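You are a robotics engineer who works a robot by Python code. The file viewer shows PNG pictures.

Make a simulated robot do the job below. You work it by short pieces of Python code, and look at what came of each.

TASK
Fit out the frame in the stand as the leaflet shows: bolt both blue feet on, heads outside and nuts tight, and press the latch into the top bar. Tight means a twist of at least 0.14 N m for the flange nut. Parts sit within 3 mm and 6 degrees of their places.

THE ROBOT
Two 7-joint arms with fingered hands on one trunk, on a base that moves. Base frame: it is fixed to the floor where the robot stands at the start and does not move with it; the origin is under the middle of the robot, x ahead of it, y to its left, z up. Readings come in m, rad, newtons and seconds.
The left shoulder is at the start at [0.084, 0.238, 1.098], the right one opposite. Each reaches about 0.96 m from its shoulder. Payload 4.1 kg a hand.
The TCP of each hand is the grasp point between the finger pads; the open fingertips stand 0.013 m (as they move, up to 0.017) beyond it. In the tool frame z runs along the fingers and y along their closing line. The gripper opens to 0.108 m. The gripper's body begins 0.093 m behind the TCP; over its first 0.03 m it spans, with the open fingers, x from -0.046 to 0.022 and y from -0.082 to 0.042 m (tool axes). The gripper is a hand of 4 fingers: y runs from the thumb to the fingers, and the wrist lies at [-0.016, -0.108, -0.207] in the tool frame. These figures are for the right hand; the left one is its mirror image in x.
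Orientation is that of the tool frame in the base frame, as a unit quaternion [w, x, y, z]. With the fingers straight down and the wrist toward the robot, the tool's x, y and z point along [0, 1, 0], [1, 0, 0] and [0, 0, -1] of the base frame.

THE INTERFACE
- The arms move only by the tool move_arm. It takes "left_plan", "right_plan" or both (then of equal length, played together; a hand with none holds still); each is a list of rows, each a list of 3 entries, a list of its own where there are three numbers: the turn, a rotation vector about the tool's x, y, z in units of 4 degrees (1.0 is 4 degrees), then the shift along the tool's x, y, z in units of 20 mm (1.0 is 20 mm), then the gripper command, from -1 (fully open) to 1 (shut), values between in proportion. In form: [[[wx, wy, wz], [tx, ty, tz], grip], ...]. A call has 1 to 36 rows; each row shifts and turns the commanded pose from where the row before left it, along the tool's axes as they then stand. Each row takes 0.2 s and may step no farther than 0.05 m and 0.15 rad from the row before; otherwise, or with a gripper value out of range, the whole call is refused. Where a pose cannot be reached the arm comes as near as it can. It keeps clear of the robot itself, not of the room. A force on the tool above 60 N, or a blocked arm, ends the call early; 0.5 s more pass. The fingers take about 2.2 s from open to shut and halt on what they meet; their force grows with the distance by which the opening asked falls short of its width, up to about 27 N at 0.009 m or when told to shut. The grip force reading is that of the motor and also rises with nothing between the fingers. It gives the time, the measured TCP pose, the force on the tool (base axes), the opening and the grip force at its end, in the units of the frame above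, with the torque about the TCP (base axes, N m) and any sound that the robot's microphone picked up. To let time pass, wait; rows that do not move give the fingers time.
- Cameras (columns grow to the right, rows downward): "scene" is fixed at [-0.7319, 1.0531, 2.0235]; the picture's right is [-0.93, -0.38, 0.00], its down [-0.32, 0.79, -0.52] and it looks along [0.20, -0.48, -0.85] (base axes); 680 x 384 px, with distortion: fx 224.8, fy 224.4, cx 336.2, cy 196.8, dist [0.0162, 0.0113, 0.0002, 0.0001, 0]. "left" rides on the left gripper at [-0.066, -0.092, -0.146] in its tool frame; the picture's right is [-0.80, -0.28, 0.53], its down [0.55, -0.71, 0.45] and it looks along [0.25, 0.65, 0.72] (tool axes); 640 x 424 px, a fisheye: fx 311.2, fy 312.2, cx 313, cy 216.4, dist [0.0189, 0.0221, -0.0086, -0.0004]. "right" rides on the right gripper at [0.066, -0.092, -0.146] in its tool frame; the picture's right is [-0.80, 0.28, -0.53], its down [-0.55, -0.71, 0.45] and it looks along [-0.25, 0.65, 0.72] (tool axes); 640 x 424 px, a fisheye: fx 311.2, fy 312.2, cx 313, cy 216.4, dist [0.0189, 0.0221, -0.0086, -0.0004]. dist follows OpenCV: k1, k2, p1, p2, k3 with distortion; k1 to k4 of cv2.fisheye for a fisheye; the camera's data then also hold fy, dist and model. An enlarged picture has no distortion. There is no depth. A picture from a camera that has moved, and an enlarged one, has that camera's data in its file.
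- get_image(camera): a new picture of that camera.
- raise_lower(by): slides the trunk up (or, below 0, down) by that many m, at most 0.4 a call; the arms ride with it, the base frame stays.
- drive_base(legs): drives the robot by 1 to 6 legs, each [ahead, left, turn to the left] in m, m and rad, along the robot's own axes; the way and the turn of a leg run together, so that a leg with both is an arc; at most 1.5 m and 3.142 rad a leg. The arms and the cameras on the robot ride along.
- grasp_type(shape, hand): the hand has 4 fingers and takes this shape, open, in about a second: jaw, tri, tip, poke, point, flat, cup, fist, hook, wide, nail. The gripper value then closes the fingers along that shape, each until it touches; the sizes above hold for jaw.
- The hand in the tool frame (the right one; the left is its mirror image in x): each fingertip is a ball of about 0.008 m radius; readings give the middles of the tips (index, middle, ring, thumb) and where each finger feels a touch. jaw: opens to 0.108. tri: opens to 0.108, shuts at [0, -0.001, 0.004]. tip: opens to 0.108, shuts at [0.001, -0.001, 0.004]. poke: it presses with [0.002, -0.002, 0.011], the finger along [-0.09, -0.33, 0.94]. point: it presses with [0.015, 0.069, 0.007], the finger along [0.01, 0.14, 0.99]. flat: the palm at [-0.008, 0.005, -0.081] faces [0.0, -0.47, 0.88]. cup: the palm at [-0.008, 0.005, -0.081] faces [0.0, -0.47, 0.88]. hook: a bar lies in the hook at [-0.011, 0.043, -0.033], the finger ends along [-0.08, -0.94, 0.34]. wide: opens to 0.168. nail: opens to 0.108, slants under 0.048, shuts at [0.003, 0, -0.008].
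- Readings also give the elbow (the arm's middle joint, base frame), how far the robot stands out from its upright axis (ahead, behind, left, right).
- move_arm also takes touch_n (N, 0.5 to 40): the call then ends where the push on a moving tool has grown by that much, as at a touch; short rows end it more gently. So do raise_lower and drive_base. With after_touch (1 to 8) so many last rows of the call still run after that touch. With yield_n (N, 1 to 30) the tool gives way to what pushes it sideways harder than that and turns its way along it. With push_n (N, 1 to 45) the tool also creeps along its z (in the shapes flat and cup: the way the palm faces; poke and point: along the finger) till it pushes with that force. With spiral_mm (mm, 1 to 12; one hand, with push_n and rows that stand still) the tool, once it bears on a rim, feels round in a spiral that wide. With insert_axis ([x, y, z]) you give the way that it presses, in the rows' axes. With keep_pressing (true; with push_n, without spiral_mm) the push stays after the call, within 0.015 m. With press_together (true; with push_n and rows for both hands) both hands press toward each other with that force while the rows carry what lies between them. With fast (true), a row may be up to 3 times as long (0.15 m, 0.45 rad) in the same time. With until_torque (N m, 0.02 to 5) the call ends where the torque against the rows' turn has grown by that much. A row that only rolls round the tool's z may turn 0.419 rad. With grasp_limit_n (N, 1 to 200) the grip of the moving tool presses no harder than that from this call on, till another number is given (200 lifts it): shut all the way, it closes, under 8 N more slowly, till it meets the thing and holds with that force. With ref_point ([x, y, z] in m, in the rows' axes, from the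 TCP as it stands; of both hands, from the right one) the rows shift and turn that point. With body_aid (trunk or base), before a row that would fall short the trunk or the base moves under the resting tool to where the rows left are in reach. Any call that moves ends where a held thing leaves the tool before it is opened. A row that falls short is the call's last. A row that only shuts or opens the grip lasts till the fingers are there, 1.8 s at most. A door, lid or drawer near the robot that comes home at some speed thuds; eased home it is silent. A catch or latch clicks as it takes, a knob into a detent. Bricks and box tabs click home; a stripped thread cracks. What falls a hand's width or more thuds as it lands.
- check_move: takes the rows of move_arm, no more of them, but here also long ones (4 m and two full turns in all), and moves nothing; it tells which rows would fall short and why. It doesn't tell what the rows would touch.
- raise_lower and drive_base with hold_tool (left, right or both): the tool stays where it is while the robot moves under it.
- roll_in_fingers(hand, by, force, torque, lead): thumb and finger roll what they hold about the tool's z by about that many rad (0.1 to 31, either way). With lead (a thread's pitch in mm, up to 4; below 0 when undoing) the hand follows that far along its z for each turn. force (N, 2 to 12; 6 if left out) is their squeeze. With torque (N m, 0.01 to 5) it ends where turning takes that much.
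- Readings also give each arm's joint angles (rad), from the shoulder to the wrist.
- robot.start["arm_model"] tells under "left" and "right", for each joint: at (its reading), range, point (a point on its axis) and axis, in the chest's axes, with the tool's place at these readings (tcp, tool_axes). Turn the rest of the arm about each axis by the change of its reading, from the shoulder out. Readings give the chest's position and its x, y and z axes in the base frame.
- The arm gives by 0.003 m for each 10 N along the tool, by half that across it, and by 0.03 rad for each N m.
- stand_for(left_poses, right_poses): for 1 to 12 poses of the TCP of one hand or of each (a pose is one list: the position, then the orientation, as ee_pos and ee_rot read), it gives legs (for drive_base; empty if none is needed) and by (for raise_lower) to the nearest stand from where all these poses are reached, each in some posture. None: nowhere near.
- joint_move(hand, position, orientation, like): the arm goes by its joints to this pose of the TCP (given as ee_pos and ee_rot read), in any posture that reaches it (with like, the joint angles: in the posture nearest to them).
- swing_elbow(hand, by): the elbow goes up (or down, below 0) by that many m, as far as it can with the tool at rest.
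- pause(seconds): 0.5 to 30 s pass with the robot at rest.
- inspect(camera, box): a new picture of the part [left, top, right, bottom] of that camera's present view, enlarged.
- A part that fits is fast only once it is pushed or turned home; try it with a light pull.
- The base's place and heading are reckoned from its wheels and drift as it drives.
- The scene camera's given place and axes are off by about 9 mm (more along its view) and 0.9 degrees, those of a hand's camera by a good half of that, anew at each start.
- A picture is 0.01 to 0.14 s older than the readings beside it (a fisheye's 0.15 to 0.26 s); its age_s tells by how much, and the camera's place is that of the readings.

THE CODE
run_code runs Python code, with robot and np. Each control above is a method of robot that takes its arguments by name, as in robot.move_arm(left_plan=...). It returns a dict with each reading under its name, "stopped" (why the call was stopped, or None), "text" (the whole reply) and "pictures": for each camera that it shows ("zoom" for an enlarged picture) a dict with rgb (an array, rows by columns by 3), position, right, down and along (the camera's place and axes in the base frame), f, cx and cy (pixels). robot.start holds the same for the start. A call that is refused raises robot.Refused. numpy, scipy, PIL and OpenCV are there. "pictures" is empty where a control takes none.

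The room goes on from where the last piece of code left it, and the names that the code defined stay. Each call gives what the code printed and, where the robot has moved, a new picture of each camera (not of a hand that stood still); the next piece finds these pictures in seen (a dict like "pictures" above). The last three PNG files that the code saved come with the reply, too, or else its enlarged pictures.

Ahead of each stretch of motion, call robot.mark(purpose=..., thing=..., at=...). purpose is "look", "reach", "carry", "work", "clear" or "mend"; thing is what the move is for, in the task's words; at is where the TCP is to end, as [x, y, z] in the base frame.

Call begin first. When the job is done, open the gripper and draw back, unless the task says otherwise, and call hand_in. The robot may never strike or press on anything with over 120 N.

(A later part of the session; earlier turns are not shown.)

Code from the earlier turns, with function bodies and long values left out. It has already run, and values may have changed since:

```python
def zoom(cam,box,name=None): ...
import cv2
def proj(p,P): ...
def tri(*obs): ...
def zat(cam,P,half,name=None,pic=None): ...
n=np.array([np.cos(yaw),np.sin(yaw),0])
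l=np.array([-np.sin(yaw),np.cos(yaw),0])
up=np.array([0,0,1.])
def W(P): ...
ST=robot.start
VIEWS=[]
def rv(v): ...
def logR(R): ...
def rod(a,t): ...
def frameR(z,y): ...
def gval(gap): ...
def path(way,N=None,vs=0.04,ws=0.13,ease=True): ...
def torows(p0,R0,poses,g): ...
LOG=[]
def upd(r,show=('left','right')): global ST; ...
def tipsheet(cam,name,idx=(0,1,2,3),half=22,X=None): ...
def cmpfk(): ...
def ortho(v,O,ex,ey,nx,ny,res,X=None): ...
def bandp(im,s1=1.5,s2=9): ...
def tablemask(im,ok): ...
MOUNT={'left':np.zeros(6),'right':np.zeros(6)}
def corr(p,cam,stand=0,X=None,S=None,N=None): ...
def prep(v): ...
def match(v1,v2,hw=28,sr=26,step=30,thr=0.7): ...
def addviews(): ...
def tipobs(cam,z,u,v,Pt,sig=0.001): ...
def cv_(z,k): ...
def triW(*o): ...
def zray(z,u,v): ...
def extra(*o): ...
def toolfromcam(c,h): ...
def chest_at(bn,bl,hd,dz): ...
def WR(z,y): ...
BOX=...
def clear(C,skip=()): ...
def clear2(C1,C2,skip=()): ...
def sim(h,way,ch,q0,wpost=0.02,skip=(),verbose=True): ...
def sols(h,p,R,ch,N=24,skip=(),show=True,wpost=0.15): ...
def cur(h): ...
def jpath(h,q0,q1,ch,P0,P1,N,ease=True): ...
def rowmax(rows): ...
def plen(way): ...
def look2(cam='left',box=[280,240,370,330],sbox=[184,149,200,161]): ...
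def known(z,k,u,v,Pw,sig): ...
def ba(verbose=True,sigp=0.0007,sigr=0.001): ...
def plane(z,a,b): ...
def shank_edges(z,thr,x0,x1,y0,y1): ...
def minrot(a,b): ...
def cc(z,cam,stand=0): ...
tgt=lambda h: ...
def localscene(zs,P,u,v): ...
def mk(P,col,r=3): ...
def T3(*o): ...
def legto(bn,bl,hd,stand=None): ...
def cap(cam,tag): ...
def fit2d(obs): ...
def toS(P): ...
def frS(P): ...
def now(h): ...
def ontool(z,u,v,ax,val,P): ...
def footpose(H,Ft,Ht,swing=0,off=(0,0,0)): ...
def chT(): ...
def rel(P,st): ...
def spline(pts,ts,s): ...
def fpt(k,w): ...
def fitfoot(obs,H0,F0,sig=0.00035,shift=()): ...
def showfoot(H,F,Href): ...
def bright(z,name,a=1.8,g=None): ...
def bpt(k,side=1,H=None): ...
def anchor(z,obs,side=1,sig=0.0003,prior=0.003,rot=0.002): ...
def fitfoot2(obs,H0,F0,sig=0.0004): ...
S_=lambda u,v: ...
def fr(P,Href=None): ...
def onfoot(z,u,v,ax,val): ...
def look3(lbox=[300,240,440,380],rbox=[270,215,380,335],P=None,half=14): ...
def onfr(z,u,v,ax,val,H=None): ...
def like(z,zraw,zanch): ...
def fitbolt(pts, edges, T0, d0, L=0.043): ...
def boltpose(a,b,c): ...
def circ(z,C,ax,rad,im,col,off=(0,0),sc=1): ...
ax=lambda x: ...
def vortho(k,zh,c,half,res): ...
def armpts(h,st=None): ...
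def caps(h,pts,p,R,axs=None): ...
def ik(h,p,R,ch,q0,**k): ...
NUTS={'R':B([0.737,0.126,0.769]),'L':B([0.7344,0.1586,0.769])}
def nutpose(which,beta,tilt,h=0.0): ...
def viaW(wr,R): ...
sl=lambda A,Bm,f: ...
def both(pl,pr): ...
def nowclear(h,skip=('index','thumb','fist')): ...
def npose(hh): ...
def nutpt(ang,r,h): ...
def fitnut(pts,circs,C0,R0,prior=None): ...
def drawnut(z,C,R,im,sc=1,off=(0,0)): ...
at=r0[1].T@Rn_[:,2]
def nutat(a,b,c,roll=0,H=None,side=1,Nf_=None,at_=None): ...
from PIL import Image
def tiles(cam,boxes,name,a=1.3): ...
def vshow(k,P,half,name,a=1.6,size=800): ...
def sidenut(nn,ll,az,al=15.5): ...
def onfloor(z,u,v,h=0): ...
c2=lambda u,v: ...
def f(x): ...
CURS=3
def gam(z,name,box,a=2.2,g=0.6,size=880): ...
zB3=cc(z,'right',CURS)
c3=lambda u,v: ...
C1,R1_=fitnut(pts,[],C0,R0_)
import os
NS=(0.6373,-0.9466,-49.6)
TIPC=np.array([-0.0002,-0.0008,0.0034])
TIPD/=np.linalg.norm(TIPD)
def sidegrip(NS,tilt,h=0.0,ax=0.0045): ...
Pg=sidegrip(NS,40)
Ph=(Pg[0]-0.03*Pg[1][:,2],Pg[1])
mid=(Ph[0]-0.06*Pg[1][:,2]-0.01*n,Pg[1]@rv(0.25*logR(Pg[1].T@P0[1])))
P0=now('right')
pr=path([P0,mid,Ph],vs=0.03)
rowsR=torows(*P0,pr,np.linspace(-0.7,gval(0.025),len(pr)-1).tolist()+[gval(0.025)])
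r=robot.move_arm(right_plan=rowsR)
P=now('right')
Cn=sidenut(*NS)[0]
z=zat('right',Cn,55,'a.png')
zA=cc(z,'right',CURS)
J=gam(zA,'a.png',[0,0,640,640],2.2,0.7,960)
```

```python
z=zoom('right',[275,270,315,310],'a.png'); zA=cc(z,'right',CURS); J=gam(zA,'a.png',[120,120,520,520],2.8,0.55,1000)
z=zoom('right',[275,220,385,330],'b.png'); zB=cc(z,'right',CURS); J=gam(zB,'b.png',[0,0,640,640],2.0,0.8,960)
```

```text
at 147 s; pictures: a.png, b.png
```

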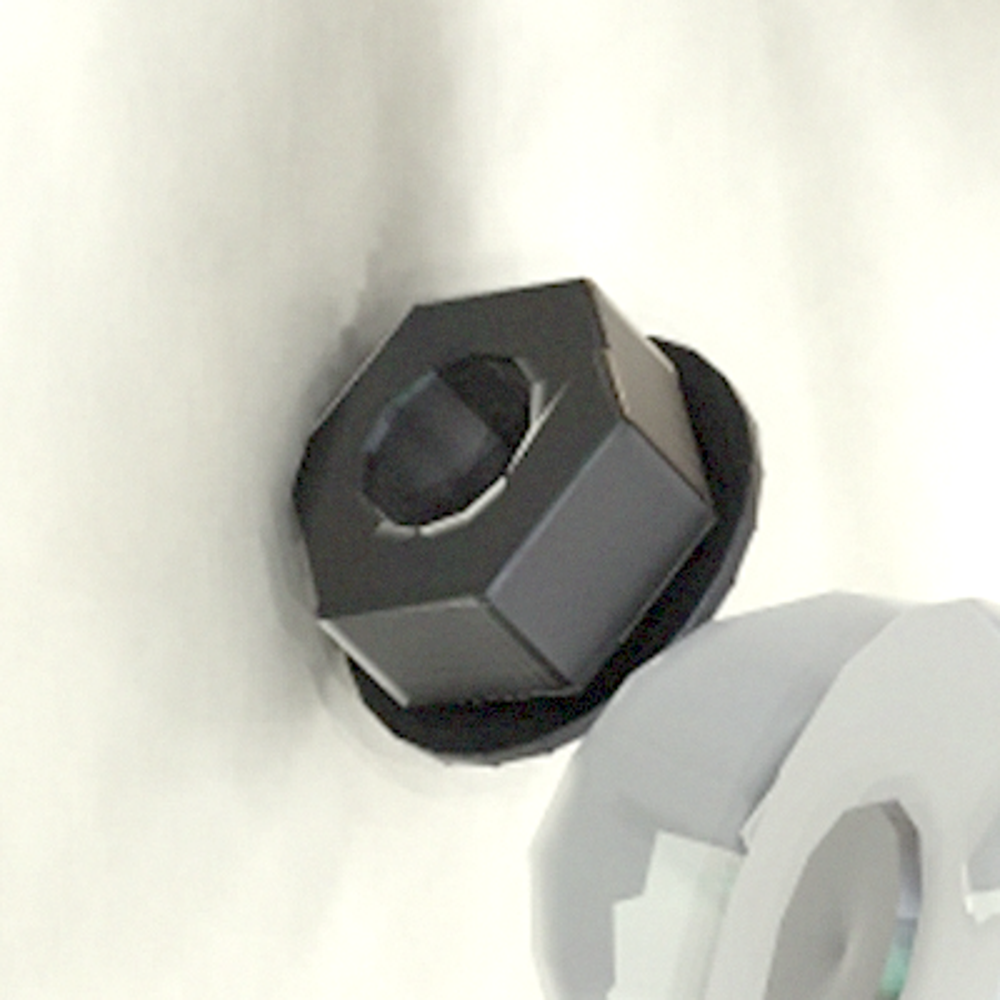

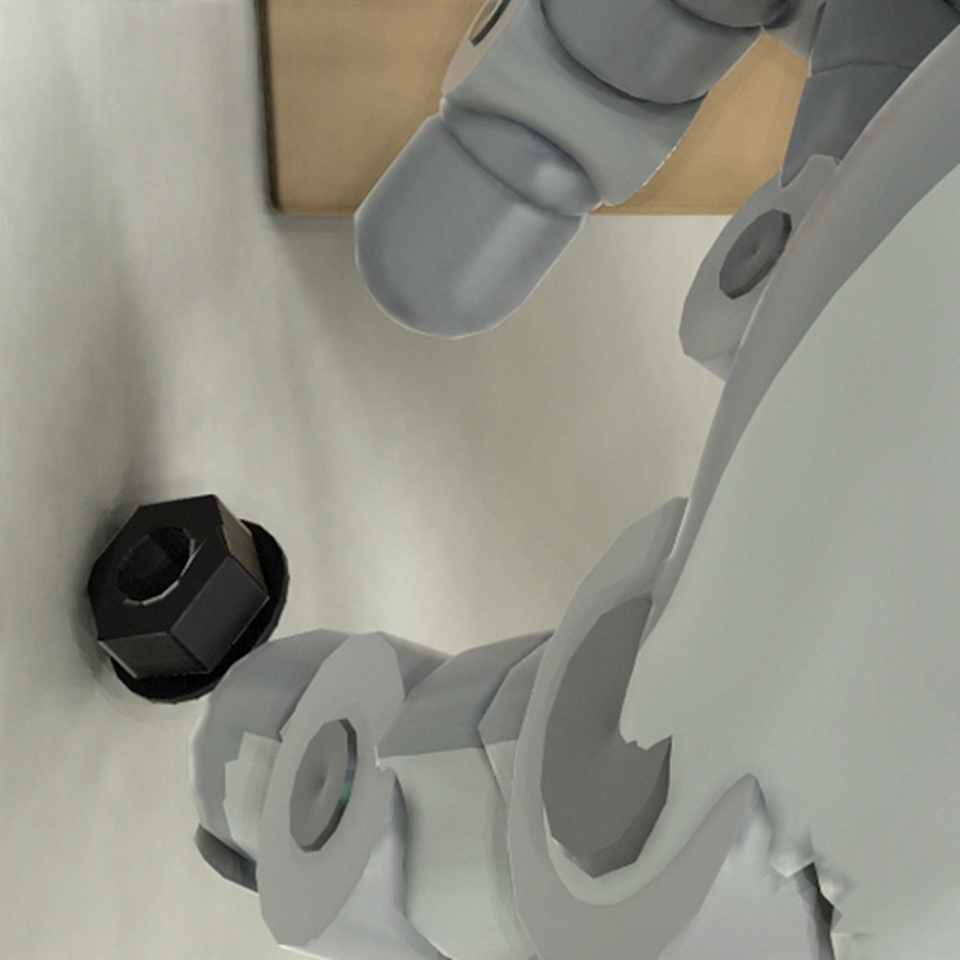

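```python
c4=lambda u,v:(120+(u+0.5)/2.5-0.5,120+(v+0.5)/2.5-0.5)
def match(z,C,R,obs,off):
    pts=[]
    for u,v,h in obs:
        pp=proj(z,[C+R@nutpt(a,0.00742,h) for a in range(0,360,60)])+off; k=np.argmin(np.linalg.norm(pp-np.array([u,v]),axis=1)); pts.append((z,u,v,nutpt(60*k,0.00742,h)))
    return pts
off=np.array(c4(452,443))-proj(zA,C1)[0]
pts=match(zA,C1,R1_,[(*c4(*p),0) for p in [(416,305),(586,278),(624,419),(484,598),(320,617)]]+[(*c4(*p),0.006) for p in [(715,517),(574,688),(404,707)]],off)
C2,R2_=fitnut(pts,[],C1,R1_); print(W(C2),W(C1),np.linalg.norm(C2-zA['position']))
print('az',np.degrees(np.arctan2(R2_[:,2]@l,R2_[:,2]@n)),'el',np.degrees(np.arcsin(R2_[2,2])))
print('tri with earlier view',W(tri((zA,*proj(zA,C2)[0]),(zB3,*proj(zB3,C1)[0]))[0]) if False else triW((zA,*proj(zA,C2)[0]),(zB3,*proj(zB3,C1)[0])))
P=now('right'); Pc=(cc(robot.get_image(camera='right')['pictures']['right'],'right',CURS))
for nm,(u,v) in (('index',(452/1.5,245/1.5)),('thumb',(315/1.5,750/1.5))):
    print(nm,[ontool(zB,u,v,2,zz,P).round(4) for zz in (0.003,0.004)])
r=robot.get_image(camera='right'); print(r['text'])
```

```text
res [ 0.   0.3  0.1 -0.2 -0.2 -0.4 -0.1 -0.5 -0.1  0.2  0.6  0.3 -0.4  0.4 -1.  -0.2 -0.3 -0.3  0.3 -0.3  0.8  0.2 -0.1  0.6  0.1  0.6 -0.   0.  -0.   0. ]
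[ 0.6379 -0.9448  0.0062] [ 0.6373 -0.9466  0.0064] 0.21506856687260784
az -49.58887072365851 el 15.053242961998055
Traceback (most recent call last):
  File "code122", line 11, in <module>
    print('tri with earlier view',W(tri((zA,*proj(zA,C2)[0]),(zB3,*proj(zB3,C1)[0]))[0]) if False else triW((zA,*proj(zA,C2)[0]),(zB3,*proj(zB3,C1)[0])))
                                                                                                       ~~~~^^^^^^^^^^^^^^^^^^^^^^^^^^^^^^^^^^^^^^^^^^^^^
  File "code20", line 10, in triW
    X,e=tri(*[(cv_(z,k),u,v) for z,k,u,v in o]); return W(X),np.round(np.array(e)*1000,2)
                                 ^^^^^^^
ValueError: not enough values to unpack (expected 4, got 3)
at 147 s; pictures: none, as the robot has not moved
```

```python
P=now('right')
for nm,(u,v) in (('index',(452/1.5,245/1.5)),('thumb',(315/1.5,750/1.5))):
    print(nm,[ontool(zB,u,v,2,zz,P).round(4) for zz in (0.003,0.004)])
print(P[1].T@(zB['position']-P[0]), zB['f'])
print(MOUNT)
```

```text
index [array([0.0012, 0.0211, 0.003 ]), array([0.0007, 0.0219, 0.004 ])]
thumb [array([-0.0003, -0.0214,  0.003 ]), array([-0.0008, -0.0209,  0.004 ])]
[ 0.0721 -0.0945 -0.1456] 1707.4
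{'left': array([-0.002 ,  0.0044, -0.0026, -0.0005,  0.0033, -0.0097]), 'right': array([-0.0121,  0.0028,  0.0087, -0.0059, -0.001 , -0.0022])}
at 147 s; pictures: none, as the robot has not moved
```

```python
NS=(0.6379,-0.9448,-49.6); TIPC=np.array([0.0001,-0.0006,0.0034]); TIPD=np.array([0.001,0.029,0.0012]); TIPD/=np.linalg.norm(TIPD)
Pg=sidegrip(NS,40,h=0.0,ax=0.0048); P0=now('right')
Pa=(Pg[0]+0.006*up,Pg[1]); Pb=(Pg[0]-0.002*up,Pg[1])
pr=path([P0,Pa],N=3,ease=False)+path([Pa,Pb],N=4,ease=False)
r=robot.move_arm(right_plan=torows(*P0,pr,gval(0.025)),touch_n=1.5); upd(r,show=('right',))
P=now('right'); print('ball centre',W(P[0]+P[1]@TIPC),'aim',W(Pg[0]+Pg[1]@TIPC)); print(ST['right_fingertips'])
z=zat('right',C2,40); zA=cc(z,'right',CURS); J=gam(zA,'a.png',[0,0,640,640],2.5,0.6,960); drawnut(zA,C2,R2_,J,1.5); Image.fromarray(J).save('a.png')
```

```text
t 149.0 stopped: stopped in row 7 (right hand): the force on the tool changed by as much as was asked; the commanded pose now lies on the row's line, as far along as the tool got
right W [ 0.643  -0.9447  0.0125] F(W) [-0.8227  0.4161  1.7   ] T(W) [ 0.0146  0.0169 -0.01  ] gap 0.0232 gf 0.0 elbowW [ 0.265  -1.1177  0.356 ] q [0.206, 0.504, -0.906, 1.075, -0.799, -0.641, 1.023]
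  > right_touch: [-, -, -, [0.0021, -0.0242, 0.0136]]
  > right joints allow a turn about the tool's z of: [1.396, -2.443]
  > stopped in row 7 (right hand): the force on the tool changed by as much as was asked; the commanded pose now lies on the row's line, as far along as the tool got
ball centre [ 0.6393 -0.9478  0.0111] aim [ 0.6391 -0.9463  0.0082]
[[0.0005, 0.0197, 0.0038], [-0.0083, -0.0037, -0.0503], [-0.0272, -0.0085, -0.0593], [-0.0014, -0.0211, 0.004]]
at 149 s; pictures: scene, right, a.png
```

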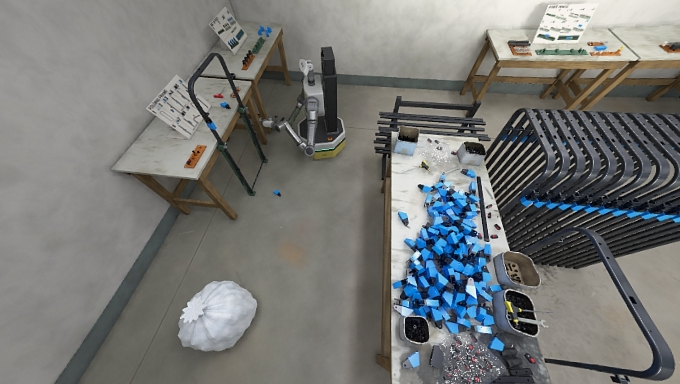

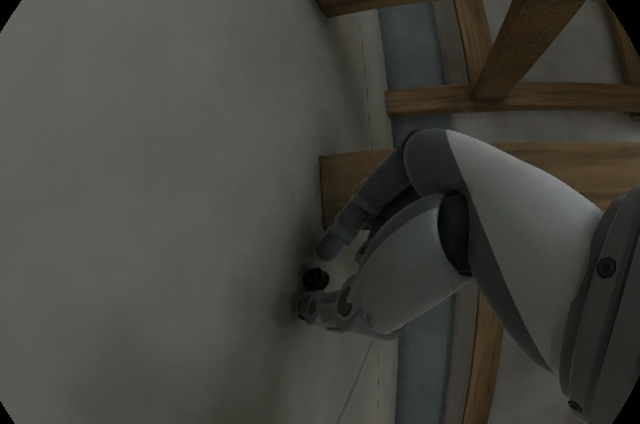

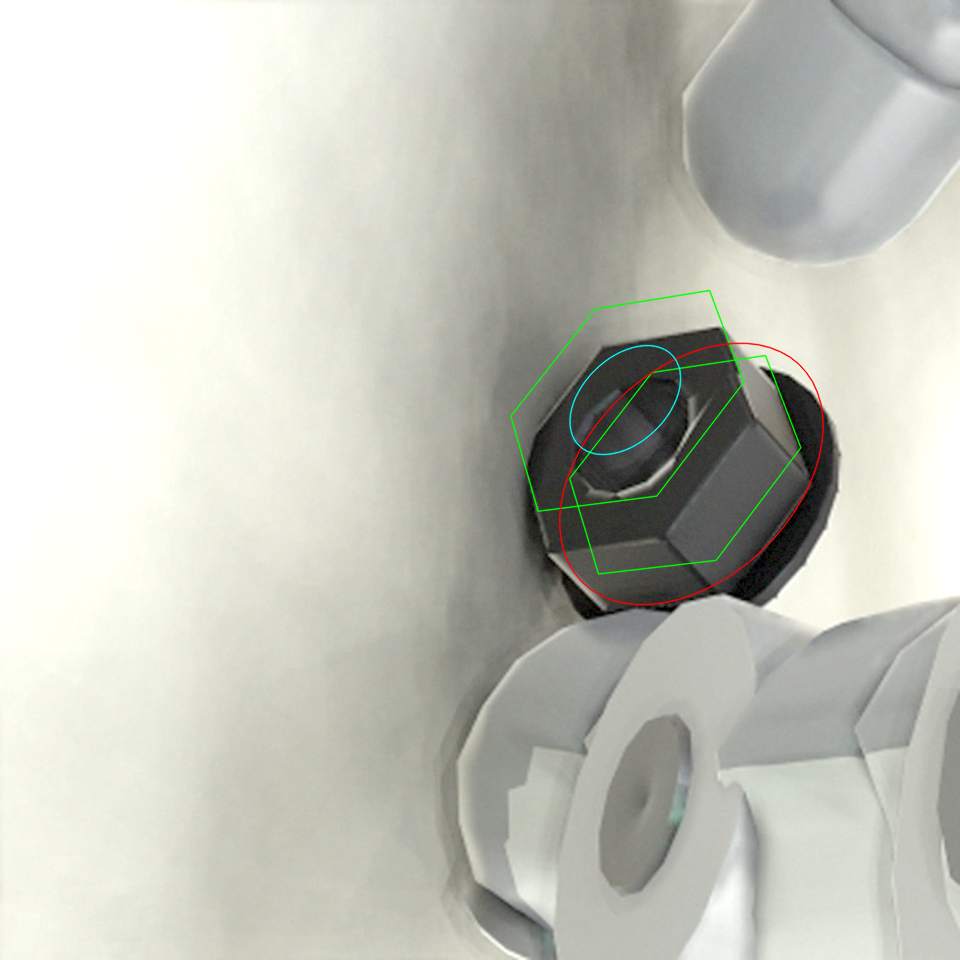

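```python
P=now('right'); c5=lambda u,v:((u+0.5)/1.5-0.5,(v+0.5)/1.5-0.5)
off=np.array(c5(637,437))-proj(zA,C2)[0]
pts=match(zA,C2,R2_,[(*c5(*p),0) for p in [(603,348),(721,327),(755,418),(668,539),(549,553)]]+[(*c5(808,476),0.006)],off)
C3,R3_=fitnut(pts,[],C2,R2_); print(W(C3),'az',np.degrees(np.arctan2(R3_[:,2]@l,R3_[:,2]@n)),'el',np.degrees(np.arcsin(R3_[2,2])))
bc=P[0]+P[1]@TIPC; print('ball mid rel nut top: axial',(bc-C3)@R3_[:,2]*1000,'side',(bc-C3)@np.cross(up,R3_[:,2])*1000,'up',(bc-C3)@np.cross(R3_[:,2],np.cross(up,R3_[:,2]))*1000)
z=zoom('right',[290,110,460,280]); zB=cc(z,'right',CURS); J=gam(zB,'b.png',[0,0,640,640],2.0,0.8,960)
# draw a grid in the tool plane x=0.003
for y in np.arange(0.01,0.061,0.01):
    p=proj(zB,[P[0]+P[1]@np.array([0.003,y,zz]) for zz in (0.01,-0.09)])*1.5; cv2.line(J,tuple(p[0].astype(int)),tuple(p[1].astype(int)),(255,0,0),1); cv2.putText(J,'%d'%(y*1000),tuple(p[0].astype(int)),0,0.6,(255,0,0),2)
for zz in np.arange(0,-0.081,-0.02):
    p=proj(zB,[P[0]+P[1]@np.array([0.003,y,zz]) for y in (0.0,0.07)])*1.5; cv2.line(J,tuple(p[0].astype(int)),tuple(p[1].astype(int)),(0,0,255),1); cv2.putText(J,'%d'%(zz*1000),tuple(p[1].astype(int)),0,0.6,(0,0,255),2)
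Image.fromarray(J).save('b.png')
```

```text
res [ 0.   0.5  0.1 -0.4  0.3 -1.  -0.2 -0.3 -0.5  0.1  0.7  0.1  0.2  0.   0.4  0.2 -1.2  0.9  0.1 -0.7  0.2 -0.  -0.   0. ]
[ 0.6376 -0.9468  0.0068] az -48.48094136493354 el 16.08714152178126
ball mid rel nut top: axial 2.994113154778678 side 0.5673458919602764 up 3.4343414205147815
at 149 s; pictures: b.png
```

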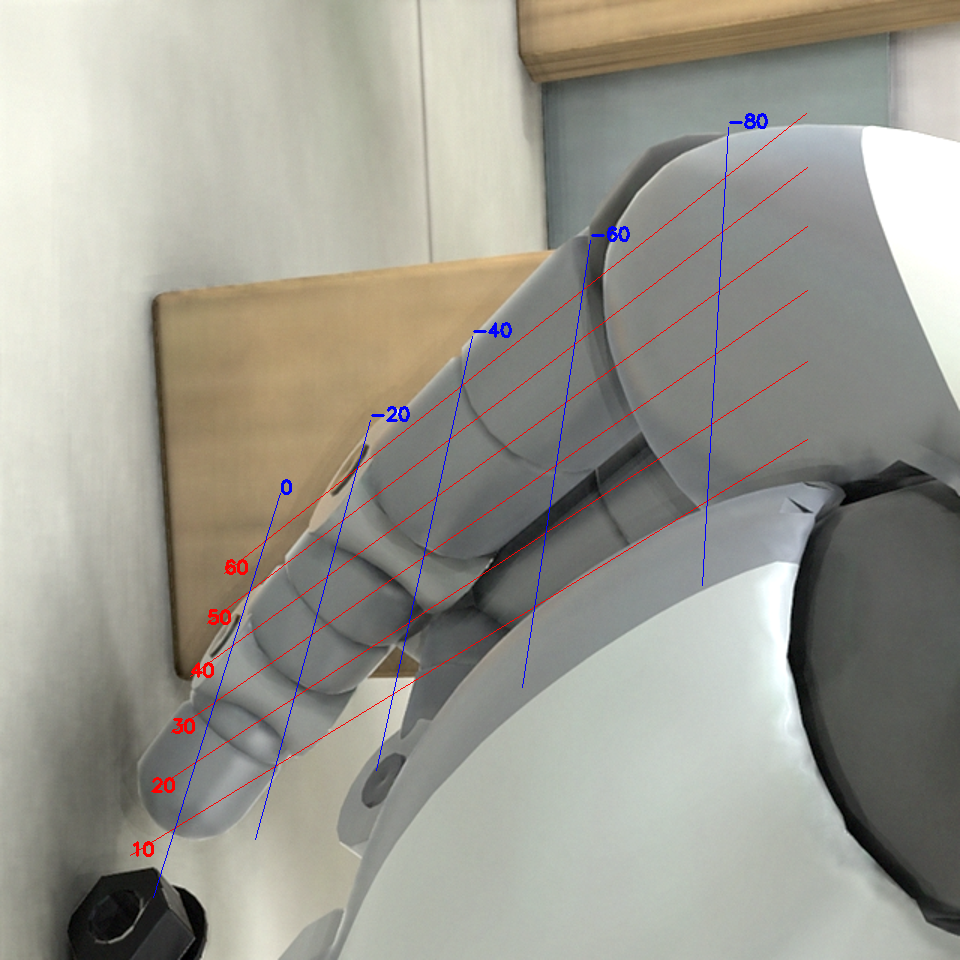

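```python
a3=R3_[:,2]; yv=np.cross(up,a3); yv/=np.linalg.norm(yv); Fv=np.cross(yv,up); dn=np.cross(yv,a3)
Q=C3+0.0068*a3+0.0083*dn; print(W(Q))
robot.mark(purpose='mend',thing='dropped flange nut (tip it onto its flange)',at=[float(x) for x in Q+0.015*up])
r=robot.move_arm(right_plan=[[[0,0,0],[0,0,0],1.0]],grasp_limit_n=2); upd(r,show=('right',))
tch=r.get('right_touch')
if tch and tch[0] is not None and tch[3] is not None:
    P0=P; pr=[]
    for s in np.cumsum([0.6,1,1,1,1,1,1,0.6])/7.2:
        Rr=rod(Fv,np.radians(4)*s*1)@rod(yv,np.radians(55)*s)
        if (Rr@P0[1]@np.array([0,0,-1]))@yv>(rod(yv,np.radians(55)*s)@P0[1]@np.array([0,0,-1]))@yv: Rr=rod(Fv,-np.radians(4)*s)@rod(yv,np.radians(55)*s)
        pr.append((Q+Rr@(P0[0]-Q)+(0.0012*up-0.002*yv)*s,Rr@P0[1]))
    rows=torows(*P0,pr,1.0); print(rowmax(rows))
    r=robot.move_arm(right_plan=rows,touch_n=7); upd(r,show=('right',))
P=now('right'); z=zat('right',P[0],40); zA=cc(z,'right',CURS); J=gam(zA,'a.png',[0,0,640,640],2.5,0.6,960)
```

```text
[ 0.6434 -0.9534  0.0008]
t 150.3 stopped: None
right W [ 0.643  -0.9435  0.0153] F(W) [-0.9766 -1.4022  4.5   ] T(W) [-0.0728 -0.0021  0.    ] gap 0.0044 gf 1.7 elbowW [ 0.2661 -1.1183  0.3574] q [0.206, 0.503, -0.904, 1.068, -0.813, -0.642, 1.031]
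  > right_touch: [[0.0009, 0.0058, 0.0073], -, -, [0.002, -0.0141, 0.0102]]
  > right joints allow a turn about the tool's z of: [1.396, -2.443]
(np.float64(0.13367536800150323), np.float64(0.0022399279552061287))
t 152.4 stopped: None
right W [ 0.6504 -0.957   0.0162] F(W) [0.1976 0.7752 0.5   ] T(W) [-0.0097  0.0025  0.    ] gap 0.003 gf 2.4 elbowW [ 0.3744 -1.1643  0.4523] q [0.534, 0.789, -1.482, 0.922, 0.342, 0.295, 1.131]
  > right_touch: [[0.0007, 0.006, 0.0068], -, -, [0.0001, -0.0085, 0.0065]]
  > right joints allow a turn about the tool's z of: [2.618, -0.349]
at 152 s; pictures: scene, right, a.png
```

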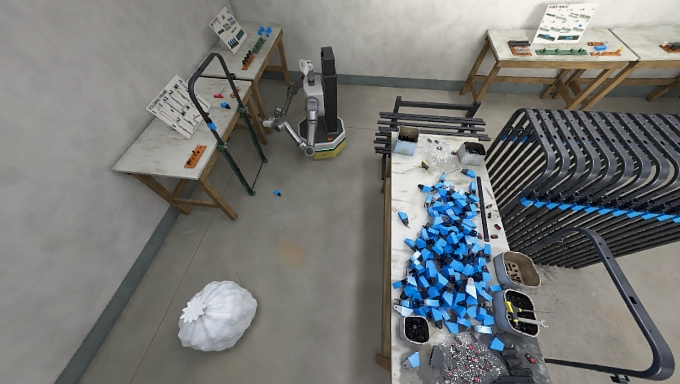

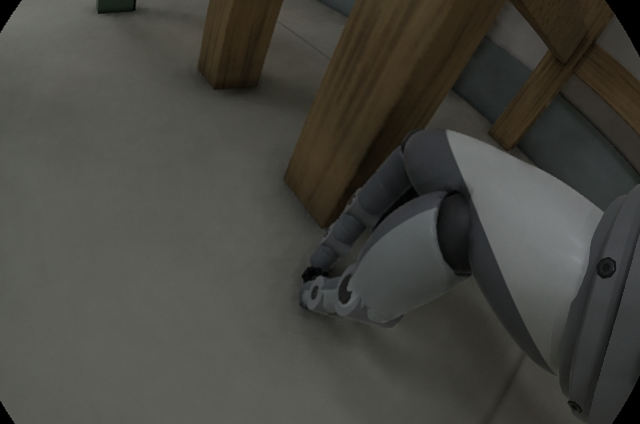

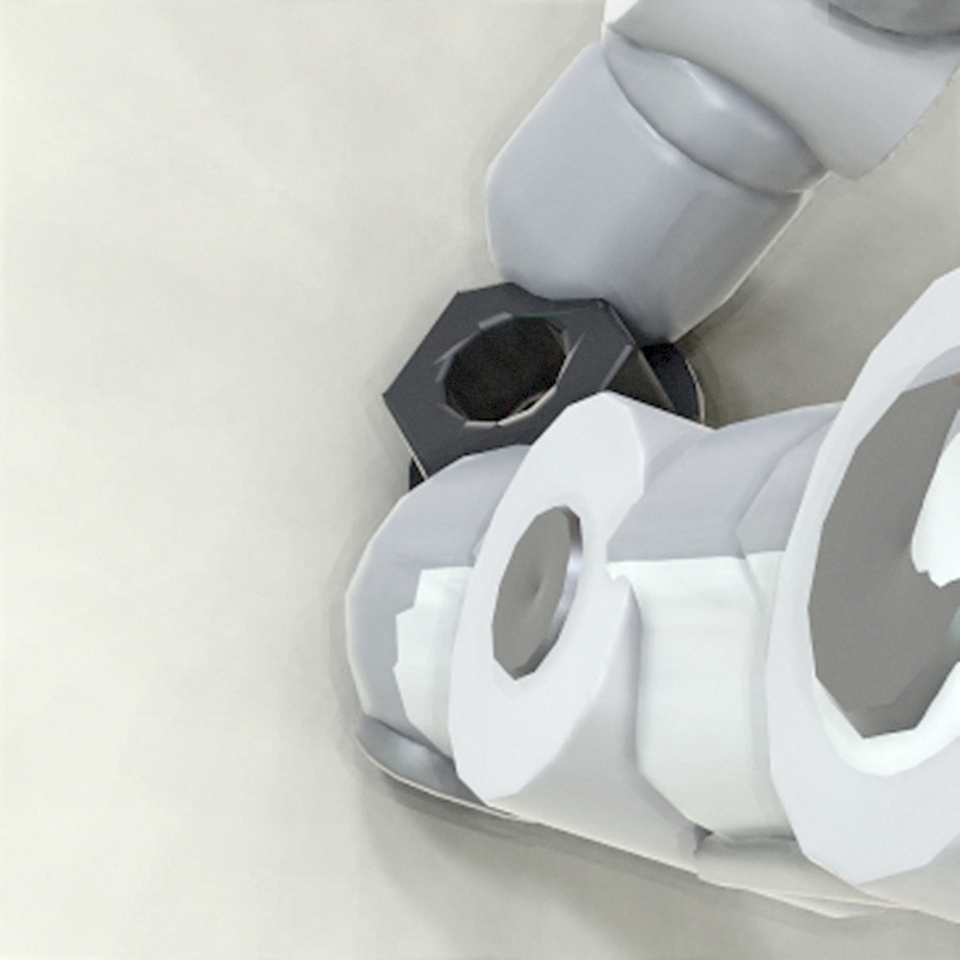

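```python
Rr=P[1]@P0[1].T; Cg=P[0]+Rr@(C3-P0[0]); Rg_=Rr@R3_
off=np.array(c5(507,368))-proj(zA,Cg)[0]
pts=match(zA,Cg,Rg_,[(*c5(*p),0) for p in [(458,292),(604,300),(384,397),(428,474)]],off); print([p[3].round(4) for p in pts])
J=gam(zA,'a.png',[0,0,640,640],2.5,0.6,960); drawnut(zA,Cg,Rg_,J,1.5); Image.fromarray(J).save('b.png')
z=zoom('right',[295,255,335,295]); zB=cc(z,'right',CURS); gam(zB,'a.png',[120,120,520,520],3.0,0.55,1000)
print(ST['right_fingertips'])
```

```text
[array([-0.0037,  0.0064,  0.    ]), array([-0.0074,  0.    ,  0.    ]), array([0.0037, 0.0064, 0.    ]), array([0.0074, 0.    , 0.    ])]
[[0.0014, 0.0102, 0.0041], [-0.0085, -0.0036, -0.0552], [-0.0273, -0.0071, -0.0641], [0.0003, -0.0143, 0.0033]]
at 152 s; pictures: b.png, a.png
```

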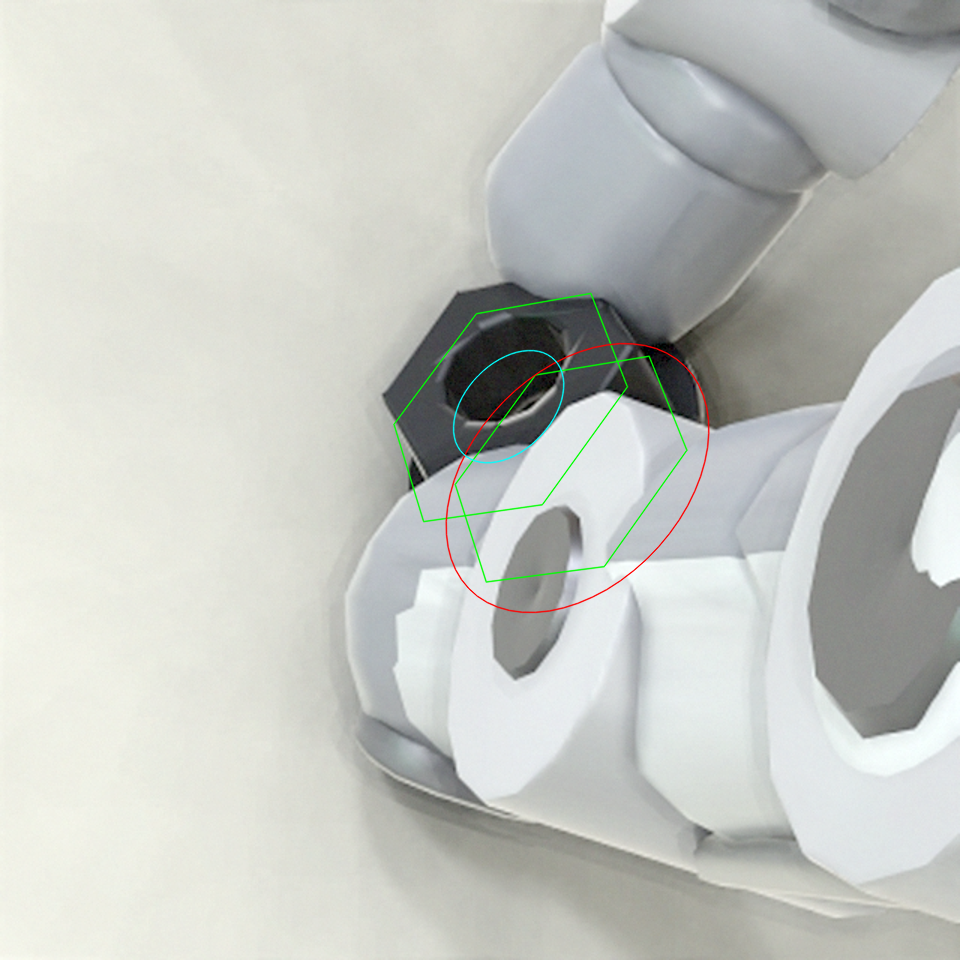

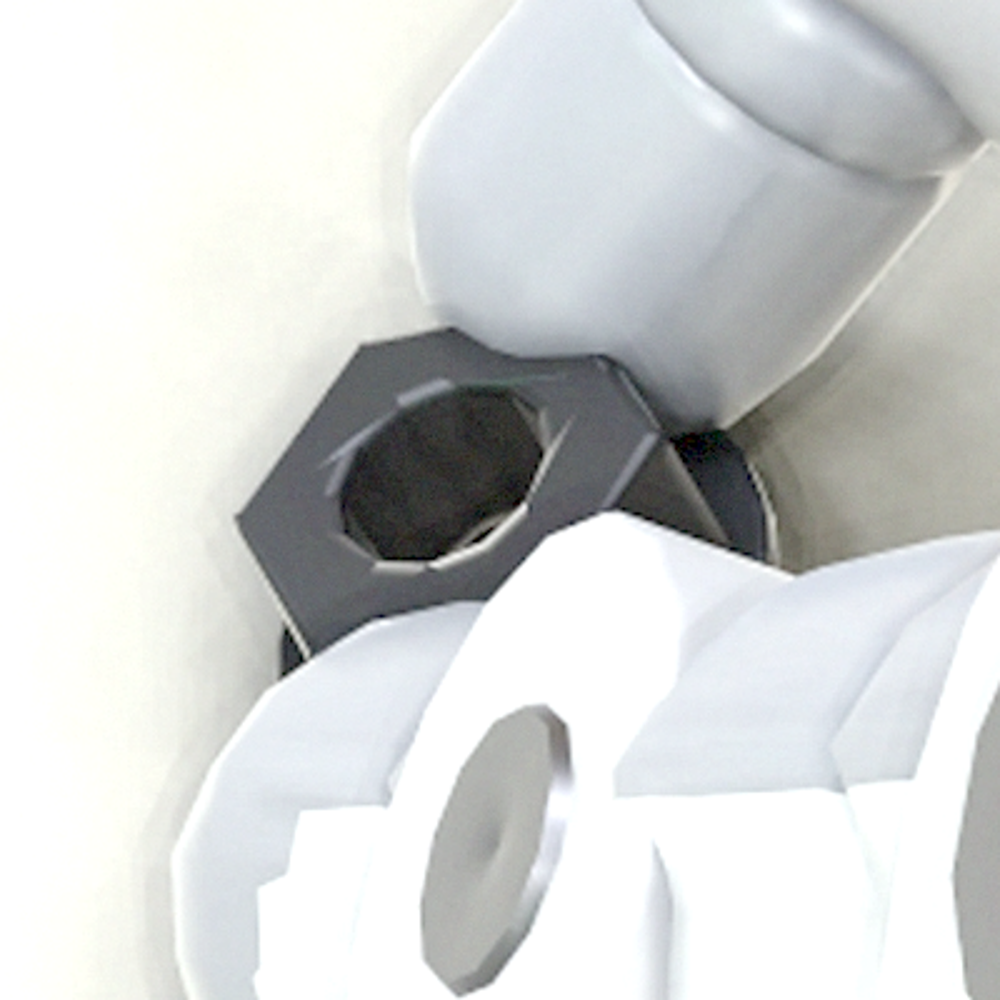

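```python
pts=[(zB,*c4(362,346),nutpt(120,0.00742,0)),(zB,*c4(235,519),nutpt(60,0.00742,0)),(zB,*c4(660,434),nutpt(240,0.00742,0)),(zB,*c4(445,476),np.zeros(3))]
circs=[(zB,*c4(u,v),0.0083,0.006) for u,v in [(730,436),(765,492),(778,550),(279,650)]]
C4,R4=fitnut(pts,circs,Cg,Rg_); print(W(C4),'az',np.degrees(np.arctan2(R4[:,2]@l,R4[:,2]@n)),'el',np.degrees(np.arcsin(R4[2,2])))
print('in tool',P[1].T@(C4-P[0]),P[1].T@R4[:,2], 'lowest',min((C4+R4@nutpt(a,0.0083,0.0068))[2] for a in range(0,360,10)))
J=gam(zB,'a.png',[120,120,520,520],3.0,0.55,1000); drawnut(zB,C4,R4,J,2.5,np.array([120,120])); Image.fromarray(J).save('a.png')
```

```text
res [ 0.4  0.2  0.3 -0.6 -0.  -0.3  0.8 -0.2  0.4  0.  -0.2 -0.1  0.1  0.4  1.3  0.8 -0.1  0.3  0.6 -0.1  0.4  0.1]
[ 0.6428 -0.9536  0.0131] az -52.482357328789 el -45.52586506332385
in tool [ 0.0056 -0.0007  0.0039] [-0.8622 -0.067   0.5021] lowest 0.0024456450482272345
at 152 s; pictures: a.png
```

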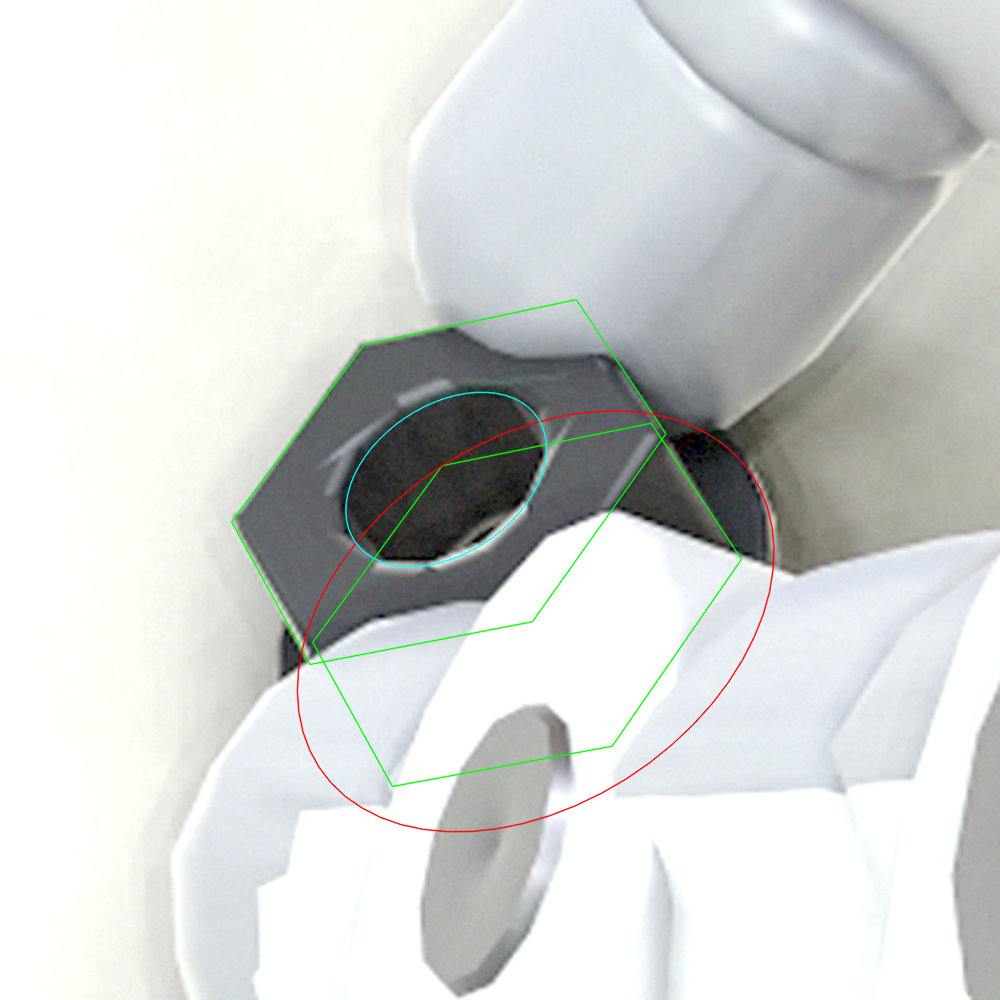

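```python
ims=[zB['rgb']]
for i in range(2):
    r=robot.pause(seconds=2.5); upd(r,show=()); print(r['right_finger_gap'],r['right_grip_force'],r['right_fingertips'],r.get('right_mean force'))
    z=zoom('right',[295,255,335,295]); ims.append(z['rgb'])
M=np.hstack([np.clip(i[170:470,170:470].astype(float)/255*3,0,1)**0.55 for i in ims]); Image.fromarray((M*255).astype(np.uint8)).resize((1500,500),Image.BICUBIC).save('a.png')
```

```text
t 154.9 stopped: None
  > right_touch: [[0.0007, 0.0057, 0.0065], -, -, [0.0001, -0.0069, 0.0075]]
0.003 2.2 [[0.0014, 0.0102, 0.0041], [-0.0085, -0.0036, -0.0552], [-0.0273, -0.0071, -0.0641], [0.0003, -0.0143, 0.0033]] [0.17, -0.04, 0.57]
t 157.4 stopped: None
  > right_touch: [[0.0012, 0.0062, 0.0075], -, -, [0.0002, -0.0074, 0.0067]]
0.003 2.1 [[0.0014, 0.0102, 0.0041], [-0.0085, -0.0036, -0.0552], [-0.0273, -0.0071, -0.0641], [0.0003, -0.0143, 0.0033]] [0.2, 0.03, 0.48]
at 157 s; pictures: scene, a.png
```

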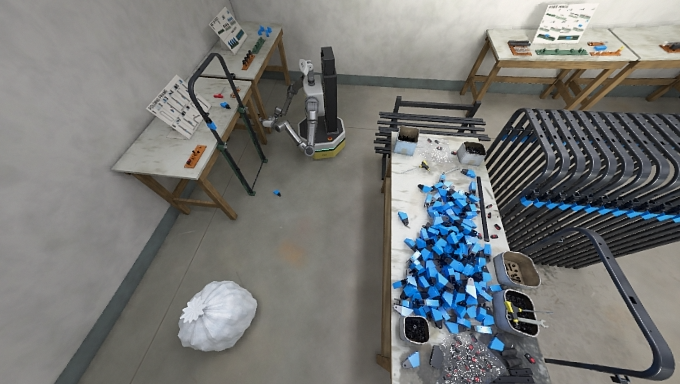

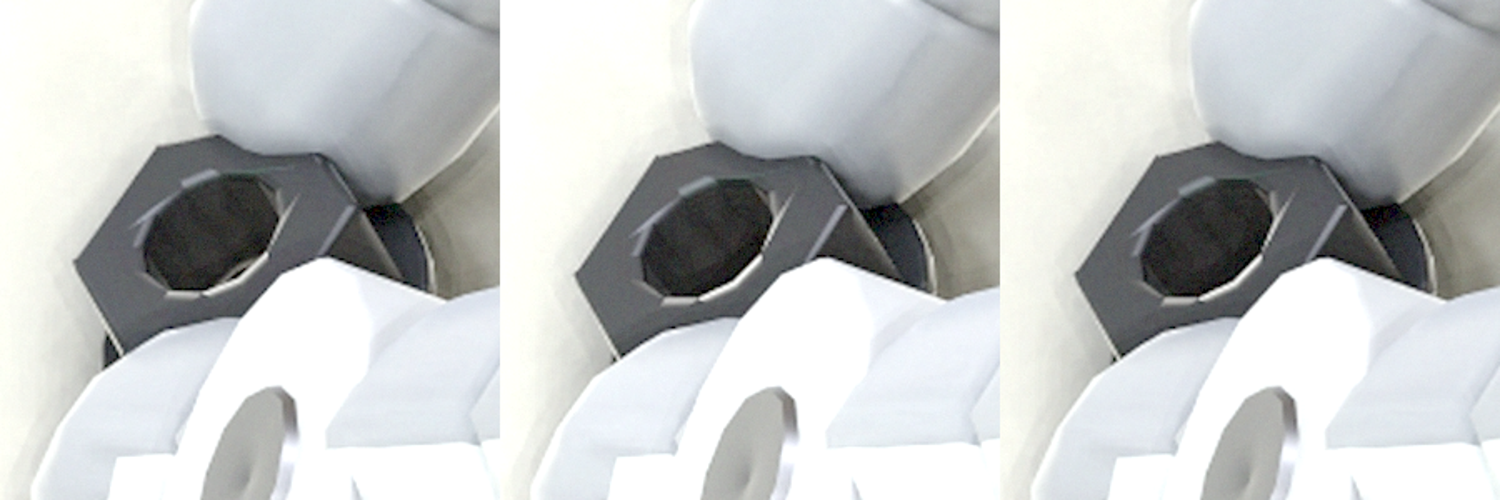

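```python
P0=now('right')
robot.mark(purpose='mend',thing='dropped flange nut (lift it off the floor)',at=[float(x) for x in P0[0]+0.005*up])
r=robot.move_arm(right_plan=torows(*P0,[(P0[0]+0.005*up,P0[1])],1.0)); upd(r,show=('right',))
ims=[zoom('right',[295,255,335,295])['rgb']]
for i in range(2):
    r=robot.pause(seconds=2.0); upd(r,show=()); print(r['right_finger_gap'],r['right_grip_force'],r['right_fingertips'],r.get('right_mean force'))
    z=zoom('right',[295,255,335,295]); ims.append(z['rgb'])
M=np.hstack([np.clip(i[170:470,170:470].astype(float)/255*3,0,1)**0.55 for i in ims]); Image.fromarray((M*255).astype(np.uint8)).resize((1500,500),Image.BICUBIC).save('a.png')
```

```text
t 158.0 stopped: None
right W [ 0.6504 -0.9574  0.0218] F(W) [ 0.0703 -0.5339  0.1   ] T(W) [0.0171 0.0266 0.01  ] gap 0.003 gf 1.4 elbowW [ 0.3781 -1.1685  0.4569] q [0.536, 0.806, -1.477, 0.953, 0.335, 0.276, 1.136]
  > right_touch: [[0.004, 0.0024, 0.0088], -, -, [0.0025, -0.004, 0.0086]]
  > right joints allow a turn about the tool's z of: [2.618, -0.349]
t 160.0 stopped: None
0.0002 2.1 [[0.0021, 0.0062, 0.0041], [-0.0085, -0.0036, -0.0552], [-0.0273, -0.0071, -0.0641], [0.0011, -0.0081, 0.0029]] [0.29, -0.3, 0.41]
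t 162.0 stopped: None
0.0002 2.2 [[0.0021, 0.0062, 0.0041], [-0.0085, -0.0036, -0.0552], [-0.0273, -0.0071, -0.0641], [0.0011, -0.0081, 0.0029]] [0.33, -0.19, 0.38]
at 162 s; pictures: scene, right, a.png
```

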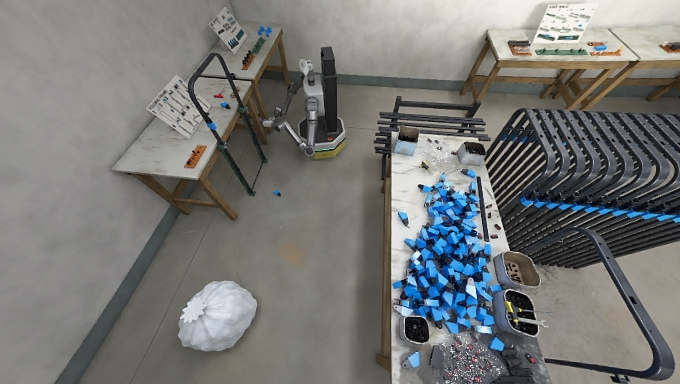

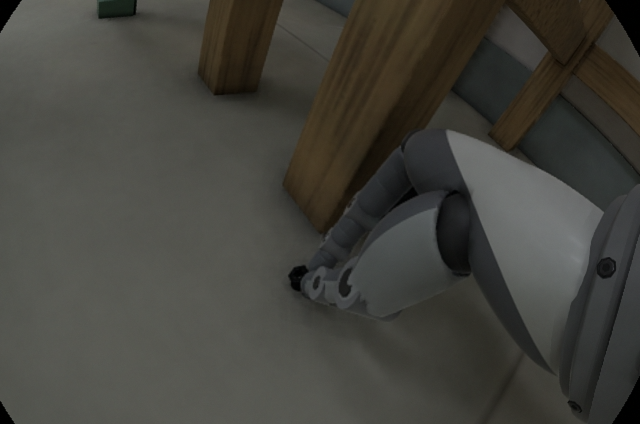

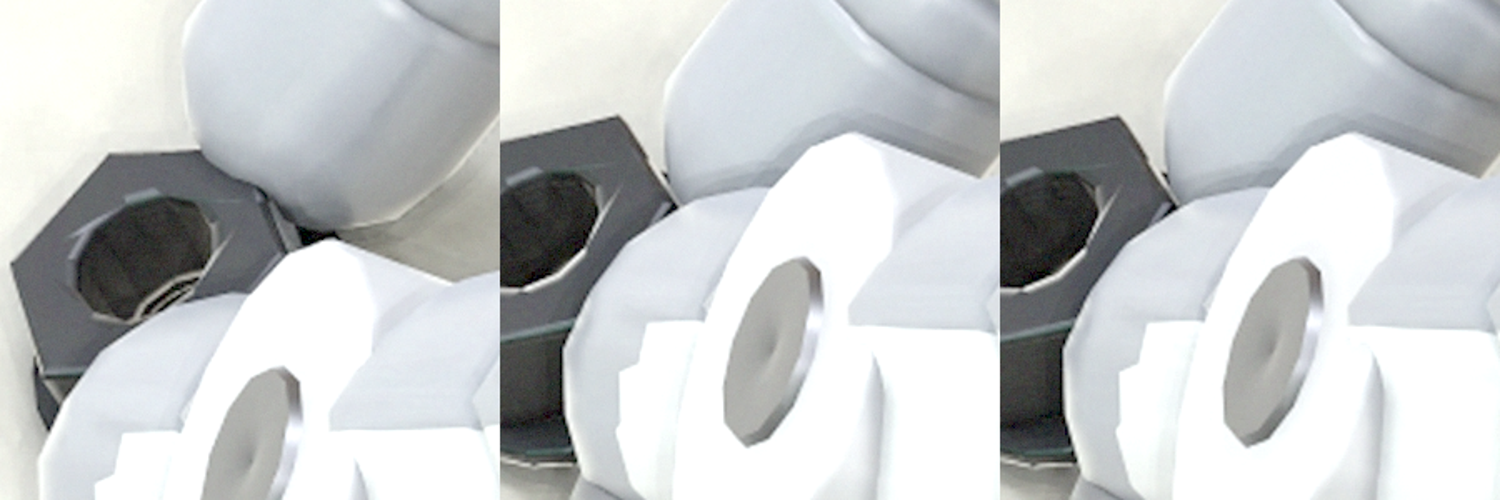

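```python
z=zoom('right',[280,258,320,298]); zB=cc(z,'right',CURS); gam(zB,'a.png',[120,120,520,520],3.0,0.55,1000);
```

```text
at 162 s; pictures: a.png
```

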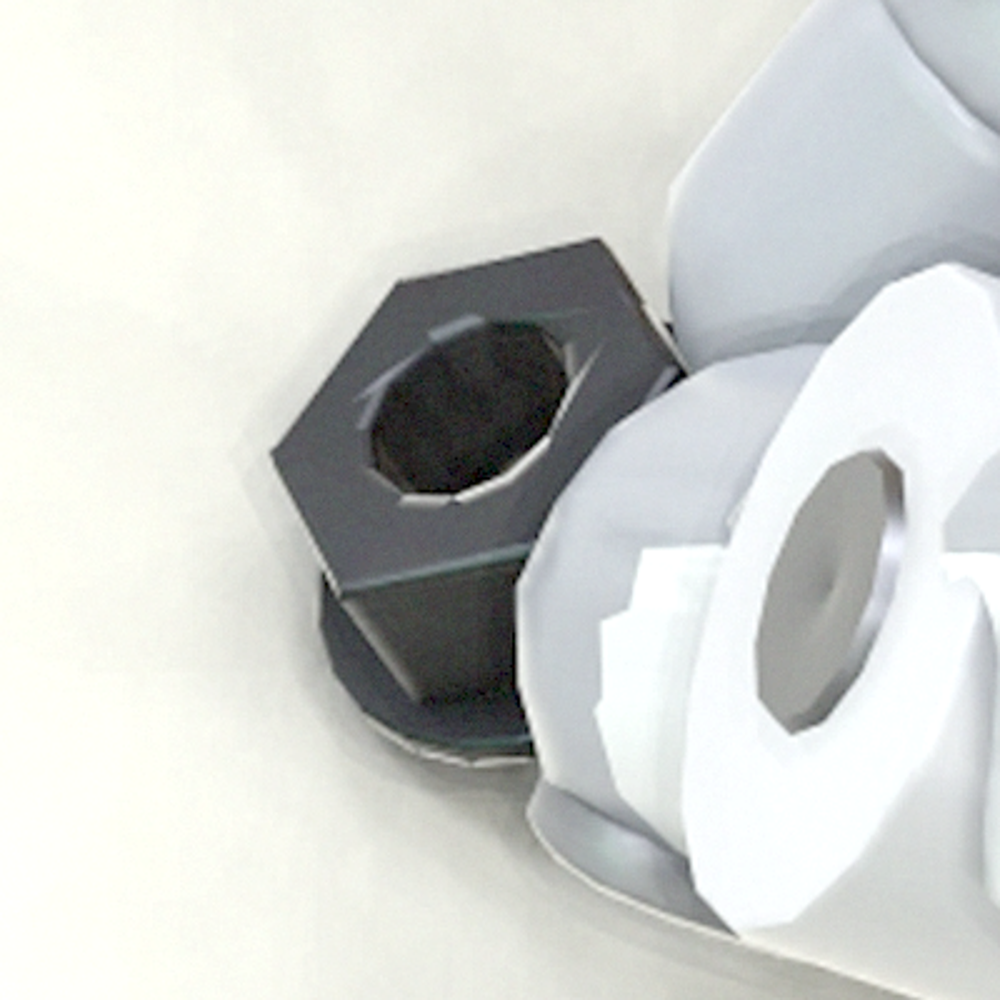

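```python
P=now('right')
pts=[(zB,*c4(398,283),nutpt(120,0.00742,0)),(zB,*c4(272,455),nutpt(60,0.00742,0)),(zB,*c4(599,237),nutpt(180,0.00742,0)),(zB,*c4(342,596),nutpt(0,0.00742,0)),(zB,*c4(678,370),nutpt(240,0.00742,0)),(zB,*c4(424,704),nutpt(0,0.00742,0.006))]
C5,R5=fitnut(pts,[],C4-0.004*up,R4); print(W(C5),'az',np.degrees(np.arctan2(R5[:,2]@l,R5[:,2]@n)),'el',np.degrees(np.arcsin(R5[2,2])))
print('in tool',P[1].T@(C5-P[0]),P[1].T@R5[:,2], 'lowest',min((C5+R5@nutpt(a,0.0083,0.0068))[2] for a in range(0,360,10)))
J=gam(zB,'a.png',[120,120,520,520],3.0,0.55,1000); drawnut(zB,C5,R5,J,2.5,np.array([120,120])); Image.fromarray(J).save('a.png')
print(r['text'])
```

```text
res [ 0.2  0.1  0.2 -0.2 -0.1 -0.1 -0.1 -0.1 -0.1 -0.1  0.1 -0.   0.2 -0.   0.1  0.1 -0.2 -0.  -1.7  2.5  0.   0.  -0.   0.1]
[ 0.6399 -0.945   0.0092] az -49.663809216601365 el -45.862901899694414
in tool [0.0101 0.0015 0.0155] [-0.8601 -0.0319  0.509 ] lowest -0.0014474543916872182
t: 162.0
left_ee_pos: [0.5619, -0.3409, 0.5991]
left_ee_rot: [0.593, 0.31, 0.69, -0.275]
left_force: [-0.6, -0.3, 0.7]
left_mean force: [-0.22, 0.09, -0.01]
left_torque: [-0.01, -0.02, 0.01]
left_finger_gap: 0.0602
left_grip_force: 0.0
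left_shape: nail
left_fingertips: [[0.0001, 0.0371, -0.0007], [0.0095, -0.0038, -0.051], [0.0269, -0.007, -0.0585], [0.003, -0.0384, -0.0038]]
left_joint angles: [0.124, 0.747, -0.087, 2.491, 0.864, -0.791, 1.637]
left_elbow: [0.0614, -0.254, 0.4144]
right_ee_pos: [0.8666, -0.767, 0.0218]
right_ee_rot: [-0.111, 0.313, 0.94, 0.08]
right_force: [-0.1, 0.8, 0.6]
right_mean force: [0.33, -0.19, 0.38]
right_torque: [0.01, 0.01, 0.01]
right_finger_gap: 0.0002
right_grip_force: 2.2
right_shape: tip
right_fingertips: [[0.0021, 0.0062, 0.0041], [-0.0085, -0.0036, -0.0552], [-0.0273, -0.0071, -0.0641], [0.0011, -0.0081, 0.0029]]
right_joint angles: [0.536, 0.805, -1.477, 0.951, 0.335, 0.279, 1.136]
right_elbow: [0.655, -1.0389, 0.4569]
trunk travel left (down, up): [-0.199, 0.741]
robot x, y, heading: [0.1852, -0.7567, 0.527]
stands out: [0.64, 0.289, 0.577, 0.548]
chest position: [0.1887, -0.7565, 0.6908]
chest axes: [[0.8652, 0.5014, -0.0029], [-0.5014, 0.8652, 0.0002], [0.0026, 0.0013, 1.0]]
at 162 s; pictures: a.png
```

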